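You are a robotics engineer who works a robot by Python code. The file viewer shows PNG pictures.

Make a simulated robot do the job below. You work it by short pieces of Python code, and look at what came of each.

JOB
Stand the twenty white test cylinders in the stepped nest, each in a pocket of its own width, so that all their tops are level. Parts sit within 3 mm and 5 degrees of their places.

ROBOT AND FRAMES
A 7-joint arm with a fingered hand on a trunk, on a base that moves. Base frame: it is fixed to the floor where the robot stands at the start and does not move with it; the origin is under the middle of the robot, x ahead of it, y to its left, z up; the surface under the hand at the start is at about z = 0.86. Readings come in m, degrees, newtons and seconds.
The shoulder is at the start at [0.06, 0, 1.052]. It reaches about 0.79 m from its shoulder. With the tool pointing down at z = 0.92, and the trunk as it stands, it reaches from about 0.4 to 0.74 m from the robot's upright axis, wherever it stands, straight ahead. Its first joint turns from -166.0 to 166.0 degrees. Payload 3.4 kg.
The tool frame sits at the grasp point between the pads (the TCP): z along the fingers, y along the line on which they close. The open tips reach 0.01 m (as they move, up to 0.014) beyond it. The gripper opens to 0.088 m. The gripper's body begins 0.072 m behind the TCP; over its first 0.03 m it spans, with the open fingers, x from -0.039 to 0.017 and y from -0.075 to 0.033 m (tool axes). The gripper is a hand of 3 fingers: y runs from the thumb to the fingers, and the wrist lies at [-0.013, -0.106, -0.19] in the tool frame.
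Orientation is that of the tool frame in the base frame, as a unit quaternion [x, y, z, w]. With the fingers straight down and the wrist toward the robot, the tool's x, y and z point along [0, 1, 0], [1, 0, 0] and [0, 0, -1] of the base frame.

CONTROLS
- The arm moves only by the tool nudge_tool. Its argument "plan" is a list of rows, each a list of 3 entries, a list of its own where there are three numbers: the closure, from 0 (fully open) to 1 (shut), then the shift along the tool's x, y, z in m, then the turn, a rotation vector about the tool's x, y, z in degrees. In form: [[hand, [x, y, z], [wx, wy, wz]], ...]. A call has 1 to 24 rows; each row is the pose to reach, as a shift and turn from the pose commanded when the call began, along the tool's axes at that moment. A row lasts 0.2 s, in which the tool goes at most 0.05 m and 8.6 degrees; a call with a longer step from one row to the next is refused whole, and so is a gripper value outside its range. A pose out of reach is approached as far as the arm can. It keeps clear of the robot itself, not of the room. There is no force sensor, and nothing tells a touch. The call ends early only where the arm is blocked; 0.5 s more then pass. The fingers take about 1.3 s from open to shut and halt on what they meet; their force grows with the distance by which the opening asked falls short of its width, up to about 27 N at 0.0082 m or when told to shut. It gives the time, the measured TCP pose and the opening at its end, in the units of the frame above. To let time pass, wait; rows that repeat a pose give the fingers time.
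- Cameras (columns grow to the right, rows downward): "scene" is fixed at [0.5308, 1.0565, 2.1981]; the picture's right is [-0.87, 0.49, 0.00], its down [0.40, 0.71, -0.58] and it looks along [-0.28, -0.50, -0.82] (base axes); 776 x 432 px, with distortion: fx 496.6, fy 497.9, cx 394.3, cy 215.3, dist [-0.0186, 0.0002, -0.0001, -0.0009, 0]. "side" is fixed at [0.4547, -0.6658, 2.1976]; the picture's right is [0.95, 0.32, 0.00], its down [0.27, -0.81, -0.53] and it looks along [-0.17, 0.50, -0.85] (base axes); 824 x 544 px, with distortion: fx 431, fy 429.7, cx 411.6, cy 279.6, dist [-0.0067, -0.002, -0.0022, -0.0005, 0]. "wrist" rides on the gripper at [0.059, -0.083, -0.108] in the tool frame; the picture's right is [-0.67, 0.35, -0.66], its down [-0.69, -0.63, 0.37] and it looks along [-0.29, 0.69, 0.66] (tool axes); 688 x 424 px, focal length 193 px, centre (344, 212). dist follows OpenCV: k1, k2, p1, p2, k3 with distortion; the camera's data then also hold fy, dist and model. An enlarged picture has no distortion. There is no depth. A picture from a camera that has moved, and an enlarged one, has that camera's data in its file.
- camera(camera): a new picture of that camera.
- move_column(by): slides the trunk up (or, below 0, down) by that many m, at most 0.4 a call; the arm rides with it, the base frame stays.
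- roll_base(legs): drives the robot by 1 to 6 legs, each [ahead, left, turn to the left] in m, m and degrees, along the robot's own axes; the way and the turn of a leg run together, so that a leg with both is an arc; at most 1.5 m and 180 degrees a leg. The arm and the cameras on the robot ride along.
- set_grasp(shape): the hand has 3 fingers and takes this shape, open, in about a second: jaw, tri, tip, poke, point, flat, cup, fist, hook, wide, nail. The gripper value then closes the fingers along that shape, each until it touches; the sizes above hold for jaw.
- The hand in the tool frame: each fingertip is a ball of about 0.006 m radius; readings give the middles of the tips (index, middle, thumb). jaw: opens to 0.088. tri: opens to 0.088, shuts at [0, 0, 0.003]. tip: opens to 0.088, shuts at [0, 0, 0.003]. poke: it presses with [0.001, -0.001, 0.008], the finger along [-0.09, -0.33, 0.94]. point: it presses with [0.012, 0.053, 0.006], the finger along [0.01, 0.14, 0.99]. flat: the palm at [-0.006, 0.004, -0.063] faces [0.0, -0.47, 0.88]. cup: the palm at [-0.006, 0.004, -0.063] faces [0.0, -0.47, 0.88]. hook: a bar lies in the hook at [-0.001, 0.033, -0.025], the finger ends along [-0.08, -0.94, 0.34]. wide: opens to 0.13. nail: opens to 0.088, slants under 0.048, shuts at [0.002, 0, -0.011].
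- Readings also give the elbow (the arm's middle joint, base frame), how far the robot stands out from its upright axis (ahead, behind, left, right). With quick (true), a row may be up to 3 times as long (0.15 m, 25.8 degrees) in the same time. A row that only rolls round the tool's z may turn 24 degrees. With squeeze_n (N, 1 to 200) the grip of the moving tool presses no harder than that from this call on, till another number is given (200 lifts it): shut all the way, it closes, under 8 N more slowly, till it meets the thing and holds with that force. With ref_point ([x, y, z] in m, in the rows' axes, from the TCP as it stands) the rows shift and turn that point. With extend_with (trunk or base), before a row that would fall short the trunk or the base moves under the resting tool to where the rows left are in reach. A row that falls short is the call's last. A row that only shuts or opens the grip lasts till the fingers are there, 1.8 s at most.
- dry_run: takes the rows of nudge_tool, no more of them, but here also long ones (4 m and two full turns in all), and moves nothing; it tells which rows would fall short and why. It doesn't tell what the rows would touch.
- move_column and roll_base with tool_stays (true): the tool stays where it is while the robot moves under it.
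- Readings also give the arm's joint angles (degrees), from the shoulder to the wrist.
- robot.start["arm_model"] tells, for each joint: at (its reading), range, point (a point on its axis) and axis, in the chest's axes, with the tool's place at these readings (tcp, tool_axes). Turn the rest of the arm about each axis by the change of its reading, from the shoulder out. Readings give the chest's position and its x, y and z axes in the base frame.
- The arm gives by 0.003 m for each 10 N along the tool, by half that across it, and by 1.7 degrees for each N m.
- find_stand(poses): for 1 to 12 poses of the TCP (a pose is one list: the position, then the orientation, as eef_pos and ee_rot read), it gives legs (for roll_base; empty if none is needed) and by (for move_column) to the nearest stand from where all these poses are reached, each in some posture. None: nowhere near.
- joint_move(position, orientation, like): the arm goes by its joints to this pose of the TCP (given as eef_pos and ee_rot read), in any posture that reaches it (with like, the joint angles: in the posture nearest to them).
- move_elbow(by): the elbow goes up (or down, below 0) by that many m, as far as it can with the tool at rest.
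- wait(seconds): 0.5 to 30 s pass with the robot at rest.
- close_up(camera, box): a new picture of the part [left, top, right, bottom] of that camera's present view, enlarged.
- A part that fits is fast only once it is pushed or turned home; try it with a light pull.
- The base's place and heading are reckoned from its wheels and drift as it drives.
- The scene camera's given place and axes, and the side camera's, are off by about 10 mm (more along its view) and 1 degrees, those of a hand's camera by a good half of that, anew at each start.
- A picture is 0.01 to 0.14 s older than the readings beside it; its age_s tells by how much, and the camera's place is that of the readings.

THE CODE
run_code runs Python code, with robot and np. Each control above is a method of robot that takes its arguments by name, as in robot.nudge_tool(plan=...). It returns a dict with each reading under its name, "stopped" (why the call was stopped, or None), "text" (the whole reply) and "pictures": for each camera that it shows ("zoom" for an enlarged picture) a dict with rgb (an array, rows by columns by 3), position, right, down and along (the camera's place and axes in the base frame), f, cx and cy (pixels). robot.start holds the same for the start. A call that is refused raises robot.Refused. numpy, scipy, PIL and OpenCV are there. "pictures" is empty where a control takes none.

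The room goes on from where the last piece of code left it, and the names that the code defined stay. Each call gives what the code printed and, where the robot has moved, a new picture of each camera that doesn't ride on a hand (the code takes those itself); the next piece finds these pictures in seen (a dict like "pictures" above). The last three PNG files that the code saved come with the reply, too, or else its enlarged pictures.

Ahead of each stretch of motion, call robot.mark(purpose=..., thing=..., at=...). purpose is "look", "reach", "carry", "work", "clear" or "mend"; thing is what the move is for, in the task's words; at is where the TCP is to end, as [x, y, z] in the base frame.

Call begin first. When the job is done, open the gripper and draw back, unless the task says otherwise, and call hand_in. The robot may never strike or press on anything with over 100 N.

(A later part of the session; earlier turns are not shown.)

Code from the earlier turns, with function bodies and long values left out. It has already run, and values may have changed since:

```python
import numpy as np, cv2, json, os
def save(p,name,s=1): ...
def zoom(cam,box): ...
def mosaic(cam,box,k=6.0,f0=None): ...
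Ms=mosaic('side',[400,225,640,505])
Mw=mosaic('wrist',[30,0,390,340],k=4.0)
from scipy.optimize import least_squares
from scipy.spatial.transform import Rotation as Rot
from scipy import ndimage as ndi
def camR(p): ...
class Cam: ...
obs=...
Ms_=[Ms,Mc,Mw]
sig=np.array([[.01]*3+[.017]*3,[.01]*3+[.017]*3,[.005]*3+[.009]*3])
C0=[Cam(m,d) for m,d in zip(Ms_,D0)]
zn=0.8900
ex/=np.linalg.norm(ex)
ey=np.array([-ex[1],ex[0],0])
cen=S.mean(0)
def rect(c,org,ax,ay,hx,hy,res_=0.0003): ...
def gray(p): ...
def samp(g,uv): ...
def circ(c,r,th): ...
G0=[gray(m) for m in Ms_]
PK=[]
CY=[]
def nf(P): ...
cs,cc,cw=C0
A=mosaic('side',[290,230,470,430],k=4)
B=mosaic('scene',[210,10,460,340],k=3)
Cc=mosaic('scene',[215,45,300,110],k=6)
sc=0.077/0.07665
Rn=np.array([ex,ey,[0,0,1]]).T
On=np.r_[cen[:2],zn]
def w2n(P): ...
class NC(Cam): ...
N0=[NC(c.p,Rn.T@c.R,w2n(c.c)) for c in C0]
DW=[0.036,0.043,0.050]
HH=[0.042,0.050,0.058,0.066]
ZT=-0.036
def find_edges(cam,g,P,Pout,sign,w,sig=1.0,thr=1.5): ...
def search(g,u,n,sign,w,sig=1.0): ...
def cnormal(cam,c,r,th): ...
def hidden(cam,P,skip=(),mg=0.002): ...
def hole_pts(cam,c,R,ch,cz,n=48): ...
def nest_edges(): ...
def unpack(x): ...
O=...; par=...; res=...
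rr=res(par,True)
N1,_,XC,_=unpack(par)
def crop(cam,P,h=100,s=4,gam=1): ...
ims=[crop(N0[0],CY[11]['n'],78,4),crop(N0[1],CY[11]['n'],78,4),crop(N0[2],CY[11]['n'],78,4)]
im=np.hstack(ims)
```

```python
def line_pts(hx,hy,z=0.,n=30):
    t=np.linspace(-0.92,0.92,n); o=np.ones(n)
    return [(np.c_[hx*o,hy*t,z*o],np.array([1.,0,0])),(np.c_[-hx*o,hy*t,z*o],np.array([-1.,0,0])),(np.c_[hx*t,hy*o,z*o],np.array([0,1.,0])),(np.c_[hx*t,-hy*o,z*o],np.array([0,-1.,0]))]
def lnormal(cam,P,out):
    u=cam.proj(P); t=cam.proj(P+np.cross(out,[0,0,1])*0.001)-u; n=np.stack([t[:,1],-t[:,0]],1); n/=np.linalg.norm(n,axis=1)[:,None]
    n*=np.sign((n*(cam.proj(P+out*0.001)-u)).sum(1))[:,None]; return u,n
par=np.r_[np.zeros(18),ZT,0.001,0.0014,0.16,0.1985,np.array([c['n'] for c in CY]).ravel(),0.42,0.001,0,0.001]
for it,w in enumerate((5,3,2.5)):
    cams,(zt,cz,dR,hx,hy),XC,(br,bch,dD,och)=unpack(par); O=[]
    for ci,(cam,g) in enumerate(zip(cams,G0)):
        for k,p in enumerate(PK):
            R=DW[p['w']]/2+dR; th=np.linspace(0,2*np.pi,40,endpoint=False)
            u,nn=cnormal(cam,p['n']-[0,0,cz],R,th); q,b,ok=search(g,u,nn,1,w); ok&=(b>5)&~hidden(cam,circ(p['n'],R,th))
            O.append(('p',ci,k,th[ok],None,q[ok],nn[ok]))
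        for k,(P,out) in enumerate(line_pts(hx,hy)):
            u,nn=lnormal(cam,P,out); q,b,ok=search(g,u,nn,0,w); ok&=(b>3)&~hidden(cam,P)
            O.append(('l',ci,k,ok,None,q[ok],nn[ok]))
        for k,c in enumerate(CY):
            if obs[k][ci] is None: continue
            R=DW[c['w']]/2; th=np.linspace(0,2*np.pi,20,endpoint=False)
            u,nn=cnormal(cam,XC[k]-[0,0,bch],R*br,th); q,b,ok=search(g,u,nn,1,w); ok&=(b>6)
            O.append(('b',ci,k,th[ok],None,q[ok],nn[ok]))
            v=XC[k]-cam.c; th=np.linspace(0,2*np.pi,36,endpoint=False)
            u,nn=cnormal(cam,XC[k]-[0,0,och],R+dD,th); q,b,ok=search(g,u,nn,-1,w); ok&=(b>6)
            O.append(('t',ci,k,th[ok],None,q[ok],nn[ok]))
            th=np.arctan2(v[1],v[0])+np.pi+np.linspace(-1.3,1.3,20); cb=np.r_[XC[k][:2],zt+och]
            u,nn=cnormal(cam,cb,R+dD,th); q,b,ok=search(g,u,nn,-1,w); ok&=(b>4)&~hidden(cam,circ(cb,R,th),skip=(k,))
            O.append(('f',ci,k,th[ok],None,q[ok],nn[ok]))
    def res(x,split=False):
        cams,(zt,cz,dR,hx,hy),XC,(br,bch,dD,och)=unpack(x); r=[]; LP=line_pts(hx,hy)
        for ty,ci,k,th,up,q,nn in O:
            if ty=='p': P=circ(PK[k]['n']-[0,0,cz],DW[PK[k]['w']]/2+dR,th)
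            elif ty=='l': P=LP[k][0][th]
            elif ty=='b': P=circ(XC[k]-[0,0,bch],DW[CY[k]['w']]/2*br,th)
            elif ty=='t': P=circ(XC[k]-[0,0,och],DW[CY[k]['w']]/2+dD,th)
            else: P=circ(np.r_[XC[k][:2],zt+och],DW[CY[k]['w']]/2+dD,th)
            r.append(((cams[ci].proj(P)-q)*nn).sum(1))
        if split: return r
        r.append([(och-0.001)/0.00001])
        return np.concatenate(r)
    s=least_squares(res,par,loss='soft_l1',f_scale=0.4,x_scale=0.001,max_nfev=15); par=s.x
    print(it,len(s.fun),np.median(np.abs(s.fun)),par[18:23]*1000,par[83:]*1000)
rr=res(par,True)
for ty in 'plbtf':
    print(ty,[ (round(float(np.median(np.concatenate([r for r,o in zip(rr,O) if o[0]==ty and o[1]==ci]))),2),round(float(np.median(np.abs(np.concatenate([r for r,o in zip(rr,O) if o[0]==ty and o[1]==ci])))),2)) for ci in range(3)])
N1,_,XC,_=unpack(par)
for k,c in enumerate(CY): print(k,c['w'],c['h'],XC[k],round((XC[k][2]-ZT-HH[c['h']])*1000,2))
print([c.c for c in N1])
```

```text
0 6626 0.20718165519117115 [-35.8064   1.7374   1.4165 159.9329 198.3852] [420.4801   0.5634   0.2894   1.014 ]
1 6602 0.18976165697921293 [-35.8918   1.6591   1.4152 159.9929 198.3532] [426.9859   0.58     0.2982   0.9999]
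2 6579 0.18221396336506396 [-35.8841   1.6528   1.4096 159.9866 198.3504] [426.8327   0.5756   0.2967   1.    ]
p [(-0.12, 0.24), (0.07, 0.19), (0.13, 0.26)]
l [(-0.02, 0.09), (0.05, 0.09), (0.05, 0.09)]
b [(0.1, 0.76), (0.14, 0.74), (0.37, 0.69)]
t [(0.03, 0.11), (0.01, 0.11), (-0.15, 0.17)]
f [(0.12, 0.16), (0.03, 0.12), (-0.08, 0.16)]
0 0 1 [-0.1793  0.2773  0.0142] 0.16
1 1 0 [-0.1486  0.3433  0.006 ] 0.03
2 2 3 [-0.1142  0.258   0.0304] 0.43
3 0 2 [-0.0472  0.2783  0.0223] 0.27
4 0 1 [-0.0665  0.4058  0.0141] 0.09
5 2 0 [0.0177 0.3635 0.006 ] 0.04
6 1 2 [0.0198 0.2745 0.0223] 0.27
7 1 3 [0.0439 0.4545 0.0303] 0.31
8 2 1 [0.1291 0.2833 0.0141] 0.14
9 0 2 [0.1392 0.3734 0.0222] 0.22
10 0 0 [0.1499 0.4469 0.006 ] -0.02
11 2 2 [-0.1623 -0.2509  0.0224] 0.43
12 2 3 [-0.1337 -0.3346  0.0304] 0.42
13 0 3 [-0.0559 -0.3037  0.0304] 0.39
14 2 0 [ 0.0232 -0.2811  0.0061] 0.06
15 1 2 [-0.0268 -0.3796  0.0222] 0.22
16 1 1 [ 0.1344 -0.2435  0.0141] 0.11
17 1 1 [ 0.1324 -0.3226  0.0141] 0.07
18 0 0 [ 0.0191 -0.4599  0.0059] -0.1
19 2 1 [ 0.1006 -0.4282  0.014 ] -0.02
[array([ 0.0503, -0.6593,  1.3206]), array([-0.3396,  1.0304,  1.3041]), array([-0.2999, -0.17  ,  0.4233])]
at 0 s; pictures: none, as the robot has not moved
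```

```python
for k,c in enumerate(CY): c['n']=np.r_[XC[k][:2],ZT+HH[c['h']]]
# bore radius per class
BR=[]
for w_ in range(3):
    v=[]
    for r_,o in zip(rr,O):
        if o[0]=='b' and CY[o[2]]['w']==w_ and o[1]<2:
            cam=N1[o[1]]; v.append(DW[w_]/2*par[83]-np.median(r_)*np.linalg.norm(cam.c-CY[o[2]]['n'])/cam.f*1.08)
    print(w_,np.round(np.array(v)*2000,1)); BR.append(np.median(v))
# nest in base from camera priors
def Rz(a): return Rot.from_euler('z',a).as_matrix()
def resT(x):
    R=Rz(x[3]); r=[]
    for c,m,sg in zip(N1,Ms_,sig):
        r.append((R@c.c+x[:3]-m['position'])/sg[:3]); r.append(Rot.from_matrix(R@c.R@camR(m).T).as_rotvec()/sg[3:])
    return np.concatenate(r)
s=least_squares(resT,np.r_[On,-0.27]); T0=s.x; print(T0,np.degrees(T0[3]),s.fun.round(1))
def n2b(P,T): return np.asarray(P)@Rz(T[3]).T+T[:3]
def b2n(P,T): return (np.asarray(P)-T[:3])@Rz(T[3])
st=robot.start; Rt=Rot.from_quat(st['ee_rot']).as_matrix(); tips=np.array(st['fingertips'])@Rt.T+st['eef_pos']
ims=[]
for cam in (N1[0].on(A),N1[1].on(Cc),N1[2]):
    im=cam.p['rgb'].copy(); 
    if cam.p is A: cam=N1[0]; im=Ms['rgb'].copy()
    us=cam.proj(b2n(tips,T0))
    for u,P in zip(us,b2n(tips,T0)):
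        cv2.circle(im,(int(u[0]*16),int(u[1]*16)),int(16*0.006*cam.f/((P-cam.c)@cam.R[:,2])),(255,0,0),1,cv2.LINE_AA,4)
    m=us.mean(0).astype(int); h=170 if cam.f>1000 else 330
    ims.append(cv2.resize(cv2.getRectSubPix(im,(2*h,2*h),(float(m[0]),float(m[1]))),(660,660),interpolation=cv2.INTER_CUBIC))
save(np.hstack(ims),'a.png')
AM=st['arm_model']
def fk(q):
    R=np.eye(3); t=np.zeros(3); pts=[]; axs=[]
    for a,p,q0,qq in zip(AM['axis'],AM['point'],AM['at'],q):
        a=np.array(a);p=np.array(p); pts.append(R@p+t); axs.append(R@a)
        Ri=Rot.from_rotvec(a/np.linalg.norm(a)*np.radians(qq-q0)).as_matrix(); t=t+R@(p-Ri@p); R=R@Ri
    return R@np.array(AM['tcp'])+t,R@np.array(AM['tool_axes']).T,np.array(pts),np.array(axs)
def Rtool(yaw):  # yaw (deg): heading of the tool's y axis in the base frame
    return Rz(np.radians(yaw))@np.array([[0,1,0],[1,0,0],[0,0,-1.]])
print(np.linalg.norm(np.array(AM['point'][3])-AM['point'][1]),np.linalg.norm(np.array(AM['point'][5])-AM['point'][3]))
cur=np.array(st['eef_pos'])
for P,yaw in (([0.74,0,0.89],0),([0.72,0,0.89],0),([0.40,0,0.89],0),([0.36,0,0.89],0),([0.33,0,0.89],0),([0.36,0,0.99],0),([0.36,0,0.89],40),([0.36,0,0.89],-40),([0.68,0,0.89],45),([0.68,0,0.89],-45)):
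    r=robot.dry_run(plan=[[0,list(Rt.T@(np.array(P)-cur)),[0,0,-yaw]]]); print(P,yaw,r['text'][:400].replace('\n',' | '))
```

```text
0 [14.3 14.1 14.1 14.1 14.1 14.  13.8 14.1 14.1 14.1 14.  14.  14.1 13.9]
1 [18.2 18.3 18.1 18.2 18.4 18.3 18.2 18.2 18.3 18.  18.1 18.1]
2 [22.3 22.3 22.4 22.2 22.3 22.4 22.6 22.3 22.5 22.5 22.  21.9 22.1 22.1]
[ 0.5888 -0.0228  0.8858 -0.2691] -15.419136119505069 [ 0.7 -0.6  0.9 -0.1  0.8 -0.1  0.5  0.4 -0.8 -0.4  0.2  0.4 -0.6  0.1 -0.  -0.9  0.  -0.1]
0.2626293776408115 0.31244193060471254
[0.74, 0, 0.89] 0 every row is in reach | fingertips at the last pose, as now bent (base frame): [[0.791, 0.005, 0.889], [0.792, -0.009, 0.888], [0.692, 0.0, 0.89]]
[0.72, 0, 0.89] 0 every row is in reach | fingertips at the last pose, as now bent (base frame): [[0.771, 0.005, 0.889], [0.772, -0.009, 0.888], [0.672, 0.0, 0.89]]
[0.4, 0, 0.89] 0 every row is in reach | fingertips at the last pose, as now bent (base frame): [[0.451, 0.005, 0.888], [0.452, -0.009, 0.887], [0.352, 0.0, 0.889]]
[0.36, 0, 0.89] 0 would fall short: row 1 (row 1: joint 4 at its end (1 is at the shoulder); short by 0.104 m and 0.0 degrees; the last pose is in reach with the trunk moved by -0.1 m; with extend_with the robot looks for a place from which the rows are in reach) | fingertips at the last pose, as now bent (base frame): [[0.411, 0.005, 0.888], [0.412, -0.009, 0.887], [0.312, 0.0, 0.889]]
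[0.33, 0, 0.89] 0 would fall short: row 1 (row 1: joint 4 at its end (1 is at the shoulder); short by 0.13 m and 0.0 degrees; the last pose is in reach with the trunk moved by -0.35 m; with extend_with the robot looks for a place from which the rows are in reach) | fingertips at the last pose, as now bent (base frame): [[0.381, 0.005, 0.888], [0.382, -0.009, 0.887], [0.282, 0.0, 0.889]]
[0.36, 0, 0.99] 0 every row is in reach | fingertips at the last pose, as now bent (base frame): [[0.411, 0.005, 0.988], [0.412, -0.009, 0.987], [0.312, 0.0, 0.989]]
[0.36, 0, 0.89] 40 every row is in reach | fingertips at the last pose, as now bent (base frame): [[0.396, 0.035, 0.888], [0.406, 0.025, 0.887], [0.323, -0.032, 0.889]]
[0.36, 0, 0.89] -40 would fall short: row 1 (row 1: joint 4 at its end (1 is at the shoulder); short by 0.111 m and 12.0 degrees; the last pose is in reach with the trunk moved by -0.05 m; with extend_with the robot looks for a place from which the rows are in reach) | fingertips at the last pose, as now bent (base frame): [[0.402, -0.028, 0.888], [0.394, -0.039, 0.887], [0.323, 0.032, 0.889]]
[0.68, 0, 0.89] 45 every row is in reach | fingertips at the last pose, as now bent (base frame): [[0.713, 0.038, 0.888], [0.723, 0.029, 0.887], [0.646, -0.036, 0.889]]
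[0.68, 0, 0.89] -45 every row is in reach | fingertips at the last pose, as now bent (base frame): [[0.72, -0.031, 0.888], [0.711, -0.042, 0.887], [0.646, 0.035, 0.889]]
at 0 s; pictures: scene, side, a.png
```

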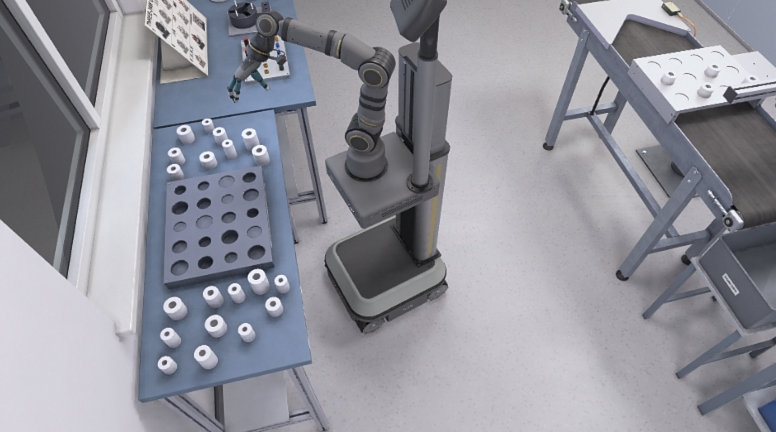

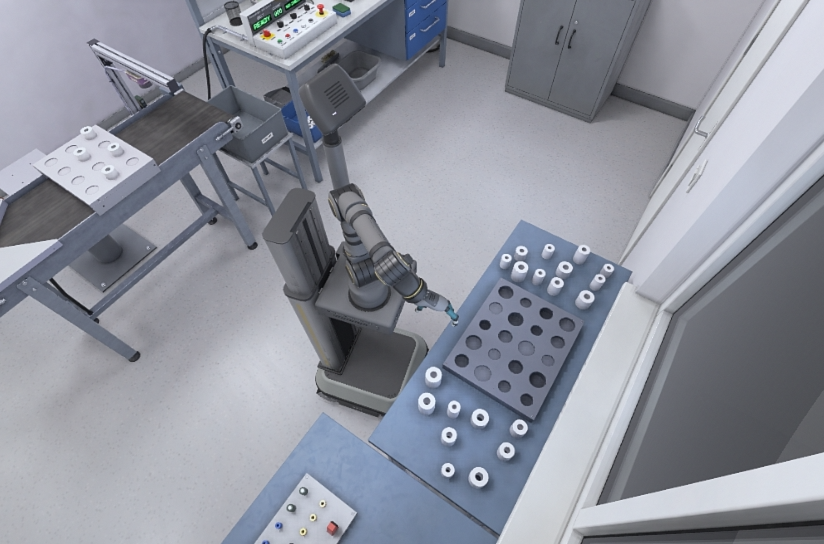

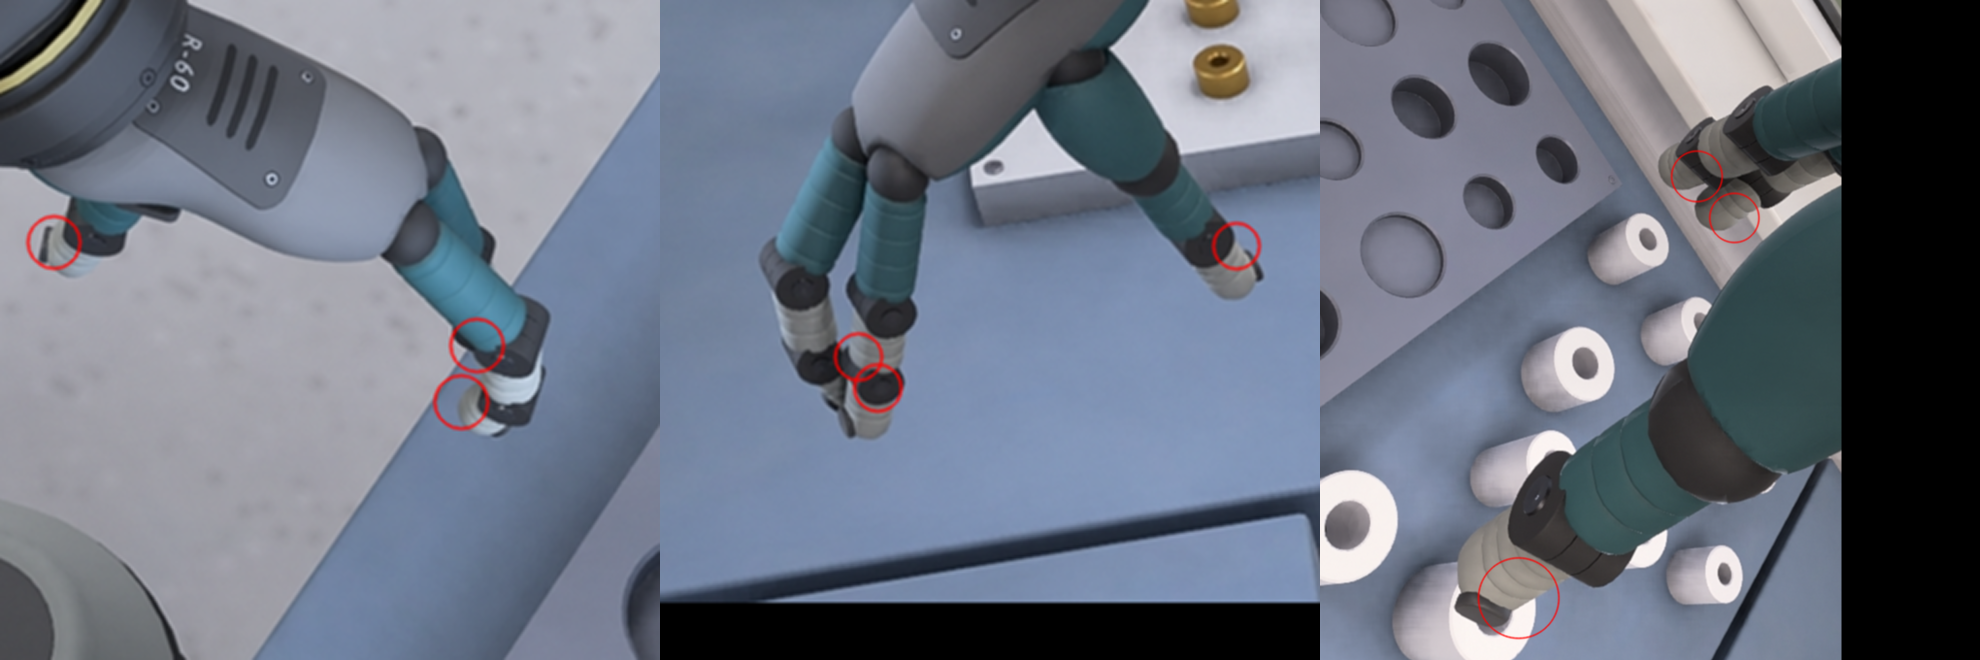

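```python
def back(cam,uv,h):
    m=cam.proj(b2n(tips,T0)).mean(0).astype(int); s_=2*h/660
    return m+(np.array(uv)+0.5)*s_-h
camsT=[N1[0],N1[1].on(Cc),N1[2]]
tobs=[(0,2,back(camsT[0],(70,252),170)),(0,1,back(camsT[0],(484,408),170)),(1,2,back(camsT[1],(572,275),170)),(1,0,back(camsT[1],(208,414),170)),
      (2,2,back(camsT[2],(178,575),330)),(2,0,back(camsT[2],(363,165),330)),(2,1,back(camsT[2],(400,207),330))]
def resT2(x):
    r=[resT(x)]
    for ci,ti,u in tobs:
        c=camsT[ci]; P=b2n(tips[ti],x); r.append((c.proj(P)-u)*((P-c.c)@c.R[:,2])/c.f/0.001)
    return np.concatenate(r)
s=least_squares(resT2,T0); T1=s.x; print(T1,np.degrees(T1[3]),s.fun.round(1))
def tri(l):
    Aa=np.zeros((3,3));b=np.zeros(3)
    for c,u in l:
        d=c.ray(u); d/=np.linalg.norm(d); M=np.eye(3)-np.outer(d,d); Aa+=M;b+=M@c.c
    return np.linalg.solve(Aa,b)
print('sill corner',tri([(N1[0],(1345,343)),(N1[2],(898,110))]))
cA,cB=N1[0].on(A),N1[1].on(B)
print('shelf front-right top',n2b(tri([(cA,(405,385)),(cB,(350,455))]),T1))
print('other table corner',N1[0].on(A).onz((135,730),-0.036),N1[1].on(B).onz((318,275),-0.036))
# hand joints in tool frame, on the plane x=0
for nm,uv,x in (('tb',(470,318),0),('tm',(545,422),0),('ti',(603,503),0),('tt',(628,535),0),('ib',(283,428),0.009),('ip',(278,576),0.012),('id',(265,648),0.012),('it',(255,682),0.005)):
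    c=camsT[1]; d=Rz(T1[3])@c.ray(np.array(uv)/2); o=n2b(c.c,T1); d=Rt.T@d; o=Rt.T@(o-cur); print(nm,o+d*(x-o[0])/d[0])
print('wrist cam in tool', Rt.T@(n2b(N1[2].c,T1)-cur), Rt.T@(Mw['position']-cur))
```

```text
[ 0.585  -0.0253  0.891  -0.2706] -15.501499756248776 [ 0.3 -0.8  1.4 -0.1  0.8 -0.2  0.2  0.2 -0.3 -0.4  0.2  0.3 -1.4 -0.3  1.  -0.9  0.  -0.2  0.7 -0.6 -1.1  0.  -0.8 -1.   0.7 -0.1  0.7 -1.3 -0.5  0.7 -0.6
  0.4]
sill corner [0.2129 0.3619 0.0763]
shelf front-right top [ 0.169  -0.0932  0.8771]
other table corner [-0.3916 -0.529  -0.036 ] [-0.3953 -0.5252 -0.036 ]
tb [ 0.     -0.0262 -0.0727]
tm [ 0.     -0.037  -0.0372]
ti [ 0.     -0.0457 -0.0084]
tt [ 0.     -0.0497  0.0034]
ib [ 0.009   0.0255 -0.0667]
ip [ 0.012   0.038  -0.0289]
id [ 0.012   0.0464 -0.0099]
it [0.005  0.0505 0.0046]
wrist cam in tool [ 0.0582 -0.0899 -0.1143] [ 0.0599 -0.0831 -0.1093]
at 0 s; pictures: none, as the robot has not moved
```

```python
print([N1[0].onz(u,0.0763).round(3) for u in ((1330,350),(1000,990),(692,1674))])
def pk(i,j): return PK[i*5+j]
GD=0.014   # grasp depth under the top
def footprint(g,tall):
    # finger sections (x,y,r) in the tool frame for a gap g; tall: height of the neighbour's top over the TCP
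    t=g/2+0.006; F=[(0.005,t,0.008),(-0.009,t,0.008),(0,-t,0.008)]
    if tall>0.004: F+=[(0.008,t+0.002,0.009),(-0.013,t+0.002,0.009),(0,-t,0.009)]
    if tall>0.018: F+=[(0.011,max(t,0.036)+0.003,0.010),(-0.015,max(t,0.036)+0.003,0.010),(0,-max(t,0.034),0.011)]
    return np.array(F)
def clearance(P,yaw,g,others):
    R=Rtool(yaw)[:2,:2]; best=0.05
    for c,r in others:
        if c[2]<P[2]-0.012: continue
        F=footprint(g,c[2]-P[2]); best=min(best,(np.linalg.norm(F[:,:2]@R.T+P[:2]-c[:2],axis=1)-F[:,2]-r).min())
    return best
def wdist(P,yaw,sh): return np.linalg.norm(P+Rtool(yaw)@[-0.013,-0.106,-0.19]-sh)
def options(P,g,others,sh,lift):
    rad=np.degrees(np.arctan2(P[1]-sh[1],P[0]-sh[0])); o=[]
    for yaw in np.arange(-75,76,2.5):
        d0,d1=wdist(P,yaw,sh),wdist(P+[0,0,lift],yaw,sh); cl=clearance(P,yaw,g,others)
        cost=((yaw-rad-5)/30)**2+(max(0,0.014-cl)/0.003)**2+(max(0,0.245-d0)/0.008)**2+(max(0,d1-0.545)/0.008)**2
        o.append((cost,yaw,cl,d0,d1,rad))
    return np.array(o)
SA=np.array([-0.485,-0.15,0.161]); SB=np.array([-0.45,0.23,0.161])
seq=[(12,0,3,SA),(11,3,0,SA),(13,3,2,SA),(16,0,1,SA),(15,3,4,SA),(17,2,2,SA),(14,2,4,SA),(18,2,3,SA),(19,3,3,SA),(2,2,1,SA),(3,0,4,SA),(0,1,4,SA),(1,3,1,SA),
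     (6,1,3,SB),(8,0,0,SB),(7,1,0,SB),(9,1,1,SB),(10,0,2,SB),(5,1,2,SB),(4,2,0,SB)]
pos={k:(c['n'].copy(),DW[c['w']]/2) for k,c in enumerate(CY)}; PLAN=[]
for k,i,j,sh in seq:
    c=CY[k];p=pk(i,j); assert (c['w'],c['h'])==(p['w'],p['h'])
    oth=[v for kk,v in pos.items() if kk!=k]; D=DW[c['w']]
    a=options(c['n']-[0,0,GD],D+0.018,oth,sh,0.09); Q=p['n']+[0,0,0.036-GD]; b=options(Q,D+0.012,oth,sh,0.07)
    tot=a[:,0][:,None]+b[:,0][None]+((a[:,1][:,None]-b[:,1][None])/60)**2; ia,ib=np.unravel_index(tot.argmin(),tot.shape)
    PLAN.append(dict(k=k,p=i*5+j,ya=a[ia,1],yb=b[ib,1])); pos[k]=(p['n']+[0,0,0.036],D/2)
    print(k,(i,j),a[ia,1:].round(3),b[ib,1:].round(3))
assert len({s_['p'] for s_ in PLAN})==20 and len({s_['k'] for s_ in PLAN})==20
print(n2b([-0.545,-0.15,0],T1))
```

```text
[array([0.208, 0.352, 0.076]), array([ 0.199, -0.095,  0.076]), array([ 0.209, -0.447,  0.076])]
12 (0, 3) [-17.5     0.023   0.3     0.326 -27.717] [5.    0.05  0.501 0.513 6.931]
11 (3, 0) [ -2.5     0.046   0.245   0.274 -17.368] [35.     0.046  0.375  0.391 39.445]
13 (3, 2) [ -7.5     0.018   0.36    0.381 -19.711] [20.     0.05   0.297  0.317 22.095]
16 (0, 1) [ 0.     0.047  0.525  0.538 -8.582] [17.5    0.05   0.538  0.549 20.708]
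15 (3, 4) [-17.5     0.036   0.413   0.43  -26.614] [ 0.     0.05   0.269  0.29  -0.62 ]
17 (2, 2) [-15.      0.047   0.536   0.548 -15.614] [15.     0.018  0.368  0.384 18.57 ]
14 (2, 4) [ -2.5     0.05    0.426   0.44  -14.461] [20.     0.014  0.359  0.375 -0.513]
18 (2, 3) [-20.      0.019   0.492   0.504 -31.579] [7.5   0.041 0.35  0.367 9.285]
19 (3, 3) [-30.      0.05    0.542   0.555 -25.41 ] [ 2.5    0.012  0.275  0.296 11.176]
2 (2, 1) [67.5    0.014  0.461  0.478 47.738] [40.     0.03   0.405  0.42  26.949]
3 (0, 4) [55.     0.014  0.513  0.527 44.373] [15.     0.033  0.506  0.518 -0.382]
0 (1, 4) [25.     0.014  0.43   0.445 54.424] [10.     0.014  0.426  0.44  -0.438]
1 (3, 1) [57.5    0.033  0.492  0.504 55.708] [50.     0.014  0.344  0.361 31.564]
6 (1, 3) [0.    0.037 0.367 0.387 5.416] [-40.      0.014   0.473   0.485 -32.147]
8 (0, 0) [7.5   0.05  0.477 0.491 5.254] [ 0.     0.044  0.471  0.483 -7.654]
7 (1, 0) [15.     0.043  0.438  0.456 24.45 ] [-37.5     0.013   0.4     0.415  -8.843]
9 (1, 1) [12.5    0.039  0.502  0.516 13.677] [-10.      0.014   0.412   0.427 -17.391]
10 (0, 2) [17.5    0.05   0.532  0.543 19.881] [-10.      0.032   0.513   0.525 -22.133]
5 (1, 2) [10.     0.038  0.38   0.396 15.932] [-27.5     0.013   0.437   0.45  -25.212]
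4 (2, 0) [25.     0.05   0.318  0.338 24.624] [  5.      0.013   0.326   0.344 -10.464]
[ 0.0197 -0.0242  0.891 ]
at 0 s; pictures: none, as the robot has not moved
```

```python
def tool_of(r): return np.array(r['eef_pos'],float),Rot.from_quat(r['ee_rot']).as_matrix()
def brief(r):
    print({k:r[k] for k in ('stopped','clock','eef_pos','ee_rot','finger_gap','joint angles','robot x, y, heading','chest position') if k in r})
VIEWS=[]   # hand-eye data: (stand, tcp pos, tcp R, camera in nest)
VIEWS.append((0,cur.copy(),Rt.copy(),N1[2]))
robot.mark(purpose='reach',thing='white test cylinder',at=n2b(CY[12]['n']-[0,0,GD],T1).tolist())
r=robot.roll_base(legs=[[0.024,-0.0245,-15.5]]); print(r['text']); last=r
```

```text
clock: 1.2
eef_pos: [0.3063, -0.2806, 1.2004]
ee_rot: [0.795, 0.607, 0.001, 0.001]
finger_gap: 0.0876
shape: jaw
fingertips: [[0.0057, 0.0496, 0.0027], [-0.0088, 0.05, 0.0033], [0.0003, -0.0496, 0.0015]]
joint angles: [44.2, -18.7, -1.1, 100.1, 26.3, 72.5, -47.5]
elbow: [0.0529, -0.0008, 1.3126]
trunk travel left (down, up): [-0.525, 0.065]
robot x, y, heading: [0.0248, -0.0293, -15.1]
stands out: [0.405, 0.271, 0.279, 0.268]
chest position: [0.0204, -0.0291, 1.0517]
chest axes: [[0.9644, -0.2643, 0.0003], [0.2643, 0.9644, 0.0001], [-0.0003, 0.0, 1.0]]
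at 1 s; pictures: scene, side
```

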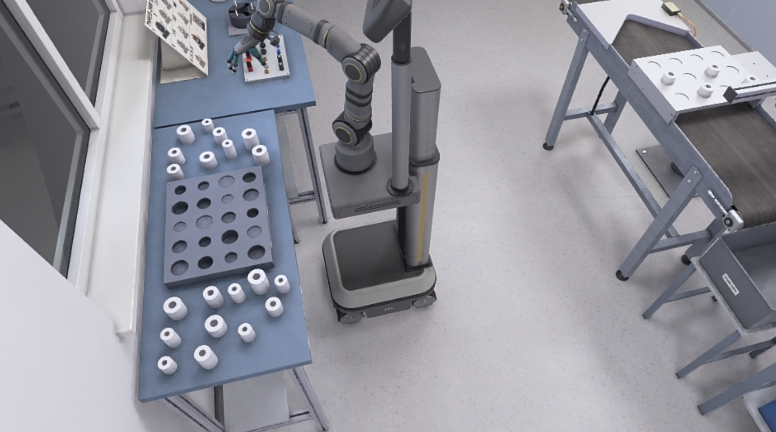

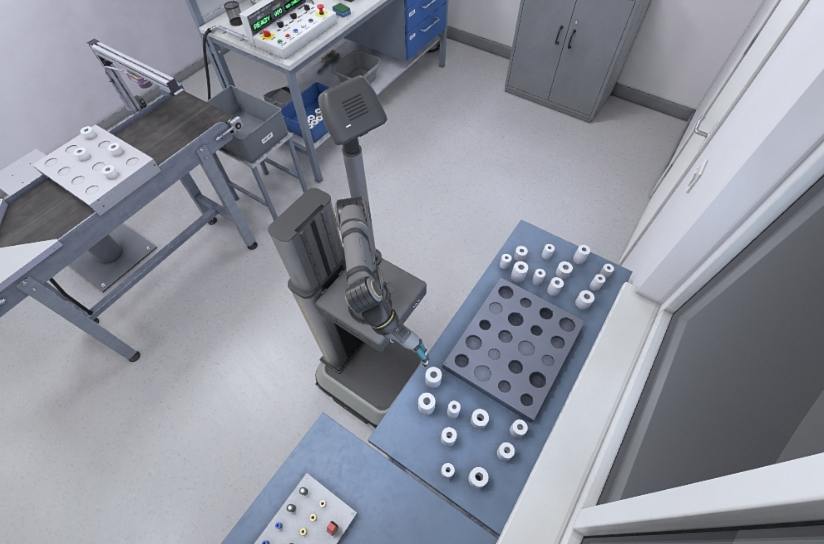

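```python
PDR=0.0014; PCZ=0.00165; CDR=0.0003; OCH=0.001; BCH=0.0006; HX,HY=0.16,0.19835
def hand_caps(tips_):
    ti,tm,tt=np.array(tips_); caps=[]
    caps+=[(tt,(tt+[0,-0.03,-0.04])/2+[0,-0.003,0],0.010),((tt+[0,-0.03,-0.04])/2+[0,-0.003,0],np.array([0,(tt[1]-0.026)/2,-0.037]),0.011),(np.array([0,(tt[1]-0.026)/2,-0.037]),np.array([0,-0.026,-0.075]),0.016)]
    for t_,x in ((ti,0.011),(tm,-0.014)):
        m=np.array([x,max(t_[1]*0.6+0.012,0.03),-0.03]); caps+=[(t_,m,0.011),(m,np.array([x,0.025,-0.068]),0.012)]
    caps+=[(np.array([-0.005,0.02,-0.078]),np.array([-0.01,-0.06,-0.13]),0.027)]
    return caps
def seg_hidden(o,P,a,b,r):
    # does the sight line o->P pass within r of the segment ab (before reaching P)?
    h=np.zeros(len(P),bool); d=P-o; L=np.linalg.norm(d,axis=1); d=d/L[:,None]
    for t in np.linspace(0,1,max(2,int(np.linalg.norm(b-a)/r*3))):
        c=a+(b-a)*t-o; s_=np.clip(d@c,0,L); h|=np.linalg.norm(d*s_[:,None]-c,axis=1)<r
    return h
def scene_points(cam,use_placed=True,skip=(),dens=1):
    """3D edge points, image normals, polarity, threshold, weight, tag"""
    out=[]
    def addc(c,R,th,sg,thr,sk,tag,wt=1.):
        P=circ(c,R,th)
        if (((P-cam.c)@cam.R[:,2])<0.03).any(): return
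        u,nn=cnormal(cam,c,R,th); ok=~hidden(cam,P,skip=sk); out.append((P[ok],nn[ok],sg,thr,wt,tag))
    for k,p in enumerate(PK):
        if p['full'] is None: addc(p['n']-[0,0,PCZ],DW[p['w']]/2+PDR,np.linspace(0,2*np.pi,40*dens,endpoint=False),1,3.5,(),('p',k))
    for k,(P,o) in enumerate(line_pts(HX,HY,n=50*dens)):
        P=P[((P-cam.c)@cam.R[:,2])>0.03]
        if len(P): u,nn=lnormal(cam,P,o); ok=~hidden(cam,P); out.append((P[ok],nn[ok],0,2.5,1.,('l',k)))
    for k,c in enumerate(CY):
        if k in skip or c['state']=='hand' or (c['state']=='placed' and not (use_placed and c.get('meas'))): continue
        R=DW[c['w']]/2
        addc(c['n']-[0,0,BCH],BR[c['w']],np.linspace(0,2*np.pi,16*dens,endpoint=False),1,5,(k,),('b',k))
        addc(c['n']-[0,0,OCH],R+CDR*min(1,np.linalg.norm(c['n']-cam.c)/cam.f/0.0005),np.linspace(0,2*np.pi,32*dens,endpoint=False),-1,5,(k,),('t',k))
    return out
def localize(cam,occ=(),ws=(14,8,4,2.5,2),skip=(),show=None,prior=(0.01,0.02)):
    g=gray(cam.p); cam0=cam; tot=np.zeros(6)
    for w in ws:
        Ps=[];Qs=[];Ns=[];tags=[]
        for P,nn,sg,thr,wt,tag in scene_points(cam,skip=skip):
            if not len(P): continue
            u=cam.proj(P); sg_=max(1,w/6); q,b,ok=search(g,u,nn,sg,w,sig=sg_); ok&=b>thr/sg_
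            Ps.append(P[ok]);Qs.append(q[ok]);Ns.append(nn[ok]); tags+=[tag]*ok.sum()
        P=np.vstack(Ps);Q=np.vstack(Qs);Nn=np.vstack(Ns); ok=np.ones(len(P),bool)
        for a,b,r_ in occ: ok&=~seg_hidden(cam.c,P,a,b,r_)
        P,Q,Nn=P[ok],Q[ok],Nn[ok]
        f=lambda d: np.r_[((cam0.moved(d).proj(P)-Q)*Nn).sum(1),d[:3]/prior[0]*0.3,d[3:]/prior[1]*0.3]
        s=least_squares(f,tot,loss='cauchy',f_scale=max(0.35,w/8),x_scale=0.001); tot=s.x; cam=cam0.moved(tot)
    e=s.fun[:-6]; cov=np.linalg.inv(s.jac.T@s.jac)*0.3**2
    info=dict(n=len(e),med=round(float(np.median(np.abs(e))),2),inl=round(float((np.abs(e)<0.7).mean()),2),d=(tot*1000).round(1),sd=(np.sqrt(np.diag(cov))[:3]*1000).round(2))
    if show:
        im=cam.p['rgb'].copy()
        for u,ee in zip(cam.proj(P),e): cv2.circle(im,(int(u[0]*16),int(u[1]*16)),20,(0,255,0) if abs(ee)<0.7 else (255,0,0),-1,cv2.LINE_AA,4)
        info['im']=im
        if isinstance(show,str): save(im,show)
    return cam,info
# nominal mount of the wrist camera in the tool frame
mR=Rt.T@camR(Mw); mP=Rt.T@(Mw['position']-cur)
HE=dict(X=np.zeros(6),T={})   # X: shift (tool axes) and turn of the camera
def pred_cam(p,rd,T,X=None):
    X=HE['X'] if X is None else X
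    Rg=camR(p); Rtl=Rg@mR.T
    return NC(p,Rz(T[3]).T@Rtl@Rot.from_rotvec(X[3:]).as_matrix()@mR,b2n(p['position']+Rtl@X[:3],T))
s=least_squares(lambda X:np.r_[pred_cam(Mw,None,T1,X).c-N1[2].c,Rot.from_matrix(pred_cam(Mw,None,T1,X).R@N1[2].R.T).as_rotvec()],np.zeros(6)); HE['X']=s.x; print(s.x)
def occ_of(rd,T,cam=None):
    p,R=tool_of(rd); p=b2n(p,T); R=Rz(T[3]).T@R
    return [(p+R@a,p+R@b,r_) for a,b,r_ in hand_caps(rd['fingertips'])]
def wshot(k=3): return mosaic('wrist',[0,0,560,424],k=k)
import time; t=time.time(); W=wshot(); print(time.time()-t,W['rgb'].shape)
cam,info=localize(pred_cam(W,last,T1),occ_of(last,T1),ws=(20,14,8,4,2.5,2),show='a.png'); info.pop('im'); print(info,time.time()-t)
```

```text
[-0.0017 -0.0068 -0.005   0.0003 -0.0078  0.0021]
14.721109867095947 (1272, 1681, 3)
{'n': 1353, 'med': 0.18, 'inl': 0.9, 'd': array([-1.2, -1. ,  0.3,  1.2, -3. , -3.7]), 'sd': array([0.07, 0.07, 0.08])} 17.992058992385864
at 1 s; pictures: a.png
```

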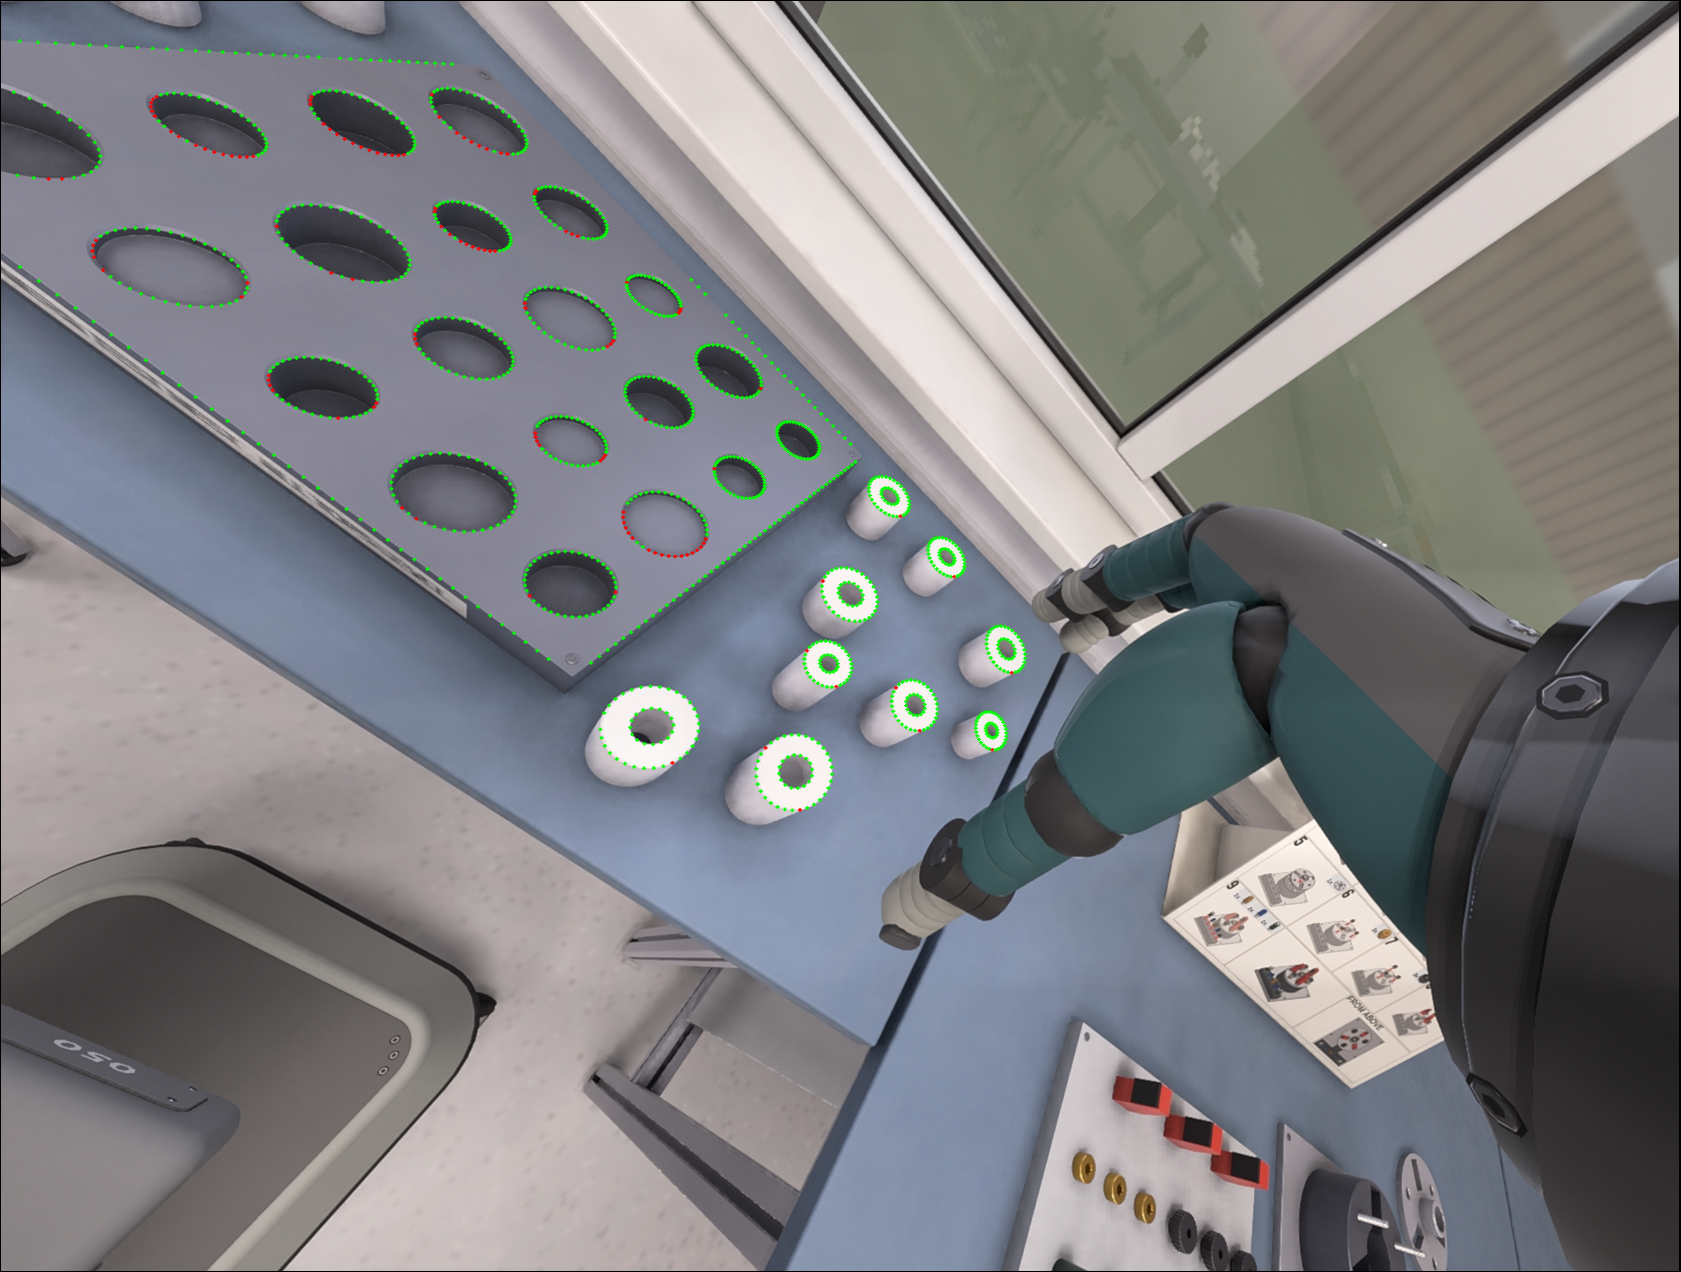

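```python
def yaw_of(R): return np.degrees(np.arctan2(R[1,1],R[0,1]))
def tool_from_pic(p):
    R=camR(p)@mR.T; return p['position']-R@mP,R
VIEWS=[dict(st=0,p={k:v for k,v in Mw.items() if k!='rgb'},R=N1[2].R,c=N1[2].c,w=1)]
def add_view(st_,cam,w=1): VIEWS.append(dict(st=st_,p={k:v for k,v in cam.p.items() if k!='rgb'},R=cam.R,c=cam.c,w=w))
add_view(1,cam)
def fitT(cam,T):
    f=lambda x:np.r_[pred_cam(cam.p,None,x).c-cam.c,Rot.from_matrix(pred_cam(cam.p,None,x).R@cam.R.T).as_rotvec()*0.2]
    return least_squares(f,T).x
TA=fitT(cam,T1); print(TA); T=TA; STAND=1
p_,R_=tool_from_pic(W); print(p_,yaw_of(R_),last['eef_pos'])
CMD=dict(p=np.array(last['eef_pos']),yaw=yaw_of(R_),c=0.0)
def rounded(pts,rads):
    pts=[np.array(p,float) for p in pts]; out=[pts[0]]
    for i in range(1,len(pts)-1):
        a,b,c=pts[i-1],pts[i],pts[i+1]; ri,ro=rads[i-1] if np.ndim(rads[i-1]) else (rads[i-1],)*2
        la,lc=np.linalg.norm(b-a),np.linalg.norm(c-b)
        ri=min(ri,la*(0.95 if i==1 else 0.5)); ro=min(ro,lc*(0.95 if i==len(pts)-2 else 0.5))
        A_=b+(a-b)/la*ri; C_=b+(c-b)/lc*ro
        for t in np.linspace(0,1,16): out.append((1-t)**2*A_+2*t*(1-t)*b+t*t*C_)
    out.append(pts[-1]); out=np.array(out); s_=np.r_[0,np.cumsum(np.linalg.norm(np.diff(out,axis=0),axis=1))]
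    return out,s_
def sstep(x): x=np.clip(x,0,1); return x*x*(3-2*x)
def make_path(pts,rads,yaw0,yaw1,c0,c1,s_in=0.,s_out=0.,vmax=0.046,v0=0.012,v1=0.006,acc=0.013,cs=None):
    """rows (pos,yaw,closure); yaw and closure change between s_in from the start and s_out before the end"""
    Pp,s_=rounded(pts,rads); L=s_[-1]; ss=np.linspace(0,L,600); span=max(L-s_in-s_out,1e-3)
    x=np.clip((ss-s_in)/span,0,1); yw=yaw0+(yaw1-yaw0)*(0.5*x+0.5*sstep(x)); cl=c0+(c1-c0)*sstep(x)
    v=np.minimum(np.minimum(np.sqrt(v0**2+2*acc*ss),np.sqrt(v1**2+2*acc*(L-ss))),vmax)
    v=np.minimum(v,7.6/np.maximum(np.abs(np.gradient(yw,ss)),1e-6))
    tt=np.r_[0,np.cumsum(np.diff(ss)/((v[1:]+v[:-1])/2))]; n=max(1,int(np.ceil(tt[-1])))
    si=np.interp(np.linspace(0,tt[-1],n+1)[1:],tt,ss)
    return [(np.array([np.interp(a,s_,Pp[:,k]) for k in range(3)]),float(np.interp(a,ss,yw)),float(np.interp(a,ss,cl))) for a in si]
def to_plan(rows):
    R0=Rtool(CMD['yaw']); return [[float(np.clip(c,0,1)),[float(v) for v in R0.T@(p-CMD['p'])],[0.,0.,float(-(y-CMD['yaw']))]] for p,y,c in rows]
class Halt(Exception): pass
LOG=[]
def run(rows,check=True,**kw):
    global last
    assert len(rows)<=24,len(rows)
    plan=to_plan(rows)
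    if check:
        d=robot.dry_run(plan=plan)['text']
        if not d.startswith('every row'): raise Halt(d)
    last=robot.nudge_tool(plan=plan,**kw)
    CMD.update(p=rows[-1][0].copy(),yaw=rows[-1][1],c=rows[-1][2])
    p,R=tool_of(last); e=p-CMD['p']; er=np.degrees(Rot.from_matrix(R@Rtool(CMD['yaw']).T).as_rotvec())
    print(f"  t={last['clock']} rows={len(rows)} err mm {(e*1000).round(1)} deg {er.round(2)} gap {last['finger_gap']} q {last['joint angles']} trunk {last['trunk travel left (down, up)'][1]} stop {last['stopped']}")
    LOG.append((CMD['p'].copy(),CMD['yaw'],p,R))
    if last['stopped']: raise Halt(last['text'])
    return last
def clo(g): return 1-g/0.088
def ny(y): return y+np.degrees(T[3])
GOFF=np.array([-0.0015,0,0])  # cylinder's axis in the tool frame
def grasp_point(k,yaw):
    return n2b(CY[k]['n']-[0,0,GD],T)-Rtool(yaw)@GOFF
s0=PLAN[0]; yaw=ny(s0['ya']); Gp=grasp_point(12,yaw); Hp=Gp+[0,0,GD+0.03]
rows=make_path([CMD['p'],Hp+[0,0,0.08],Hp],[0.07],CMD['yaw'],yaw,0,clo(0.068),s_out=0.02)
robot.mark(purpose='reach',thing='white test cylinder',at=Gp.tolist())
r=run(rows); print(r['text'], r['pictures'].keys())
W=wshot(); cam,info=localize(pred_cam(W,last,T),occ_of(last,T),ws=(24,14,8,4,2.5,2),show='a.png'); info.pop('im'); print(info)
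```

```text
[ 0.5858 -0.0234  0.8906 -0.2668]
[ 0.3053 -0.2807  1.1987] -15.321507846574356 [0.3063, -0.2806, 1.2004]
  t=4.4 rows=8 err mm [ 2.  -0.2  0.1] deg [0.   0.   0.02] gap 0.0718 q [39.2, -0.3, 6.7, 130.0, 32.7, 16.7, -43.6] trunk 0.065 stop None
clock: 4.4
eef_pos: [0.3714, -0.3098, 0.9507]
ee_rot: [0.878, 0.479, 0.0, 0.0]
finger_gap: 0.0718
shape: jaw
fingertips: [[0.0039, 0.0391, 0.005], [-0.0097, 0.0405, 0.0031], [0.0005, -0.0407, 0.003]]
joint angles: [39.2, -0.3, 6.7, 130.0, 32.7, 16.7, -43.6]
elbow: [0.1035, -0.0723, 1.3138]
joints allow a turn about the tool's z of: [0.0, -190.0]
trunk travel left (down, up): [-0.525, 0.065]
robot x, y, heading: [0.0248, -0.0293, -15.1]
stands out: [0.47, 0.271, 0.28, 0.268]
chest position: [0.0202, -0.0286, 1.0517]
chest axes: [[0.9645, -0.264, 0.0005], [0.264, 0.9645, -0.0003], [-0.0004, 0.0004, 1.0]] dict_keys([])
{'n': 525, 'med': 0.3, 'inl': 0.76, 'd': array([ 1.5, -1. , -2.3,  0.2, -1. ,  1.2]), 'sd': array([0.03, 0.04, 0.05])}
at 4 s; pictures: scene, side, a.png
```

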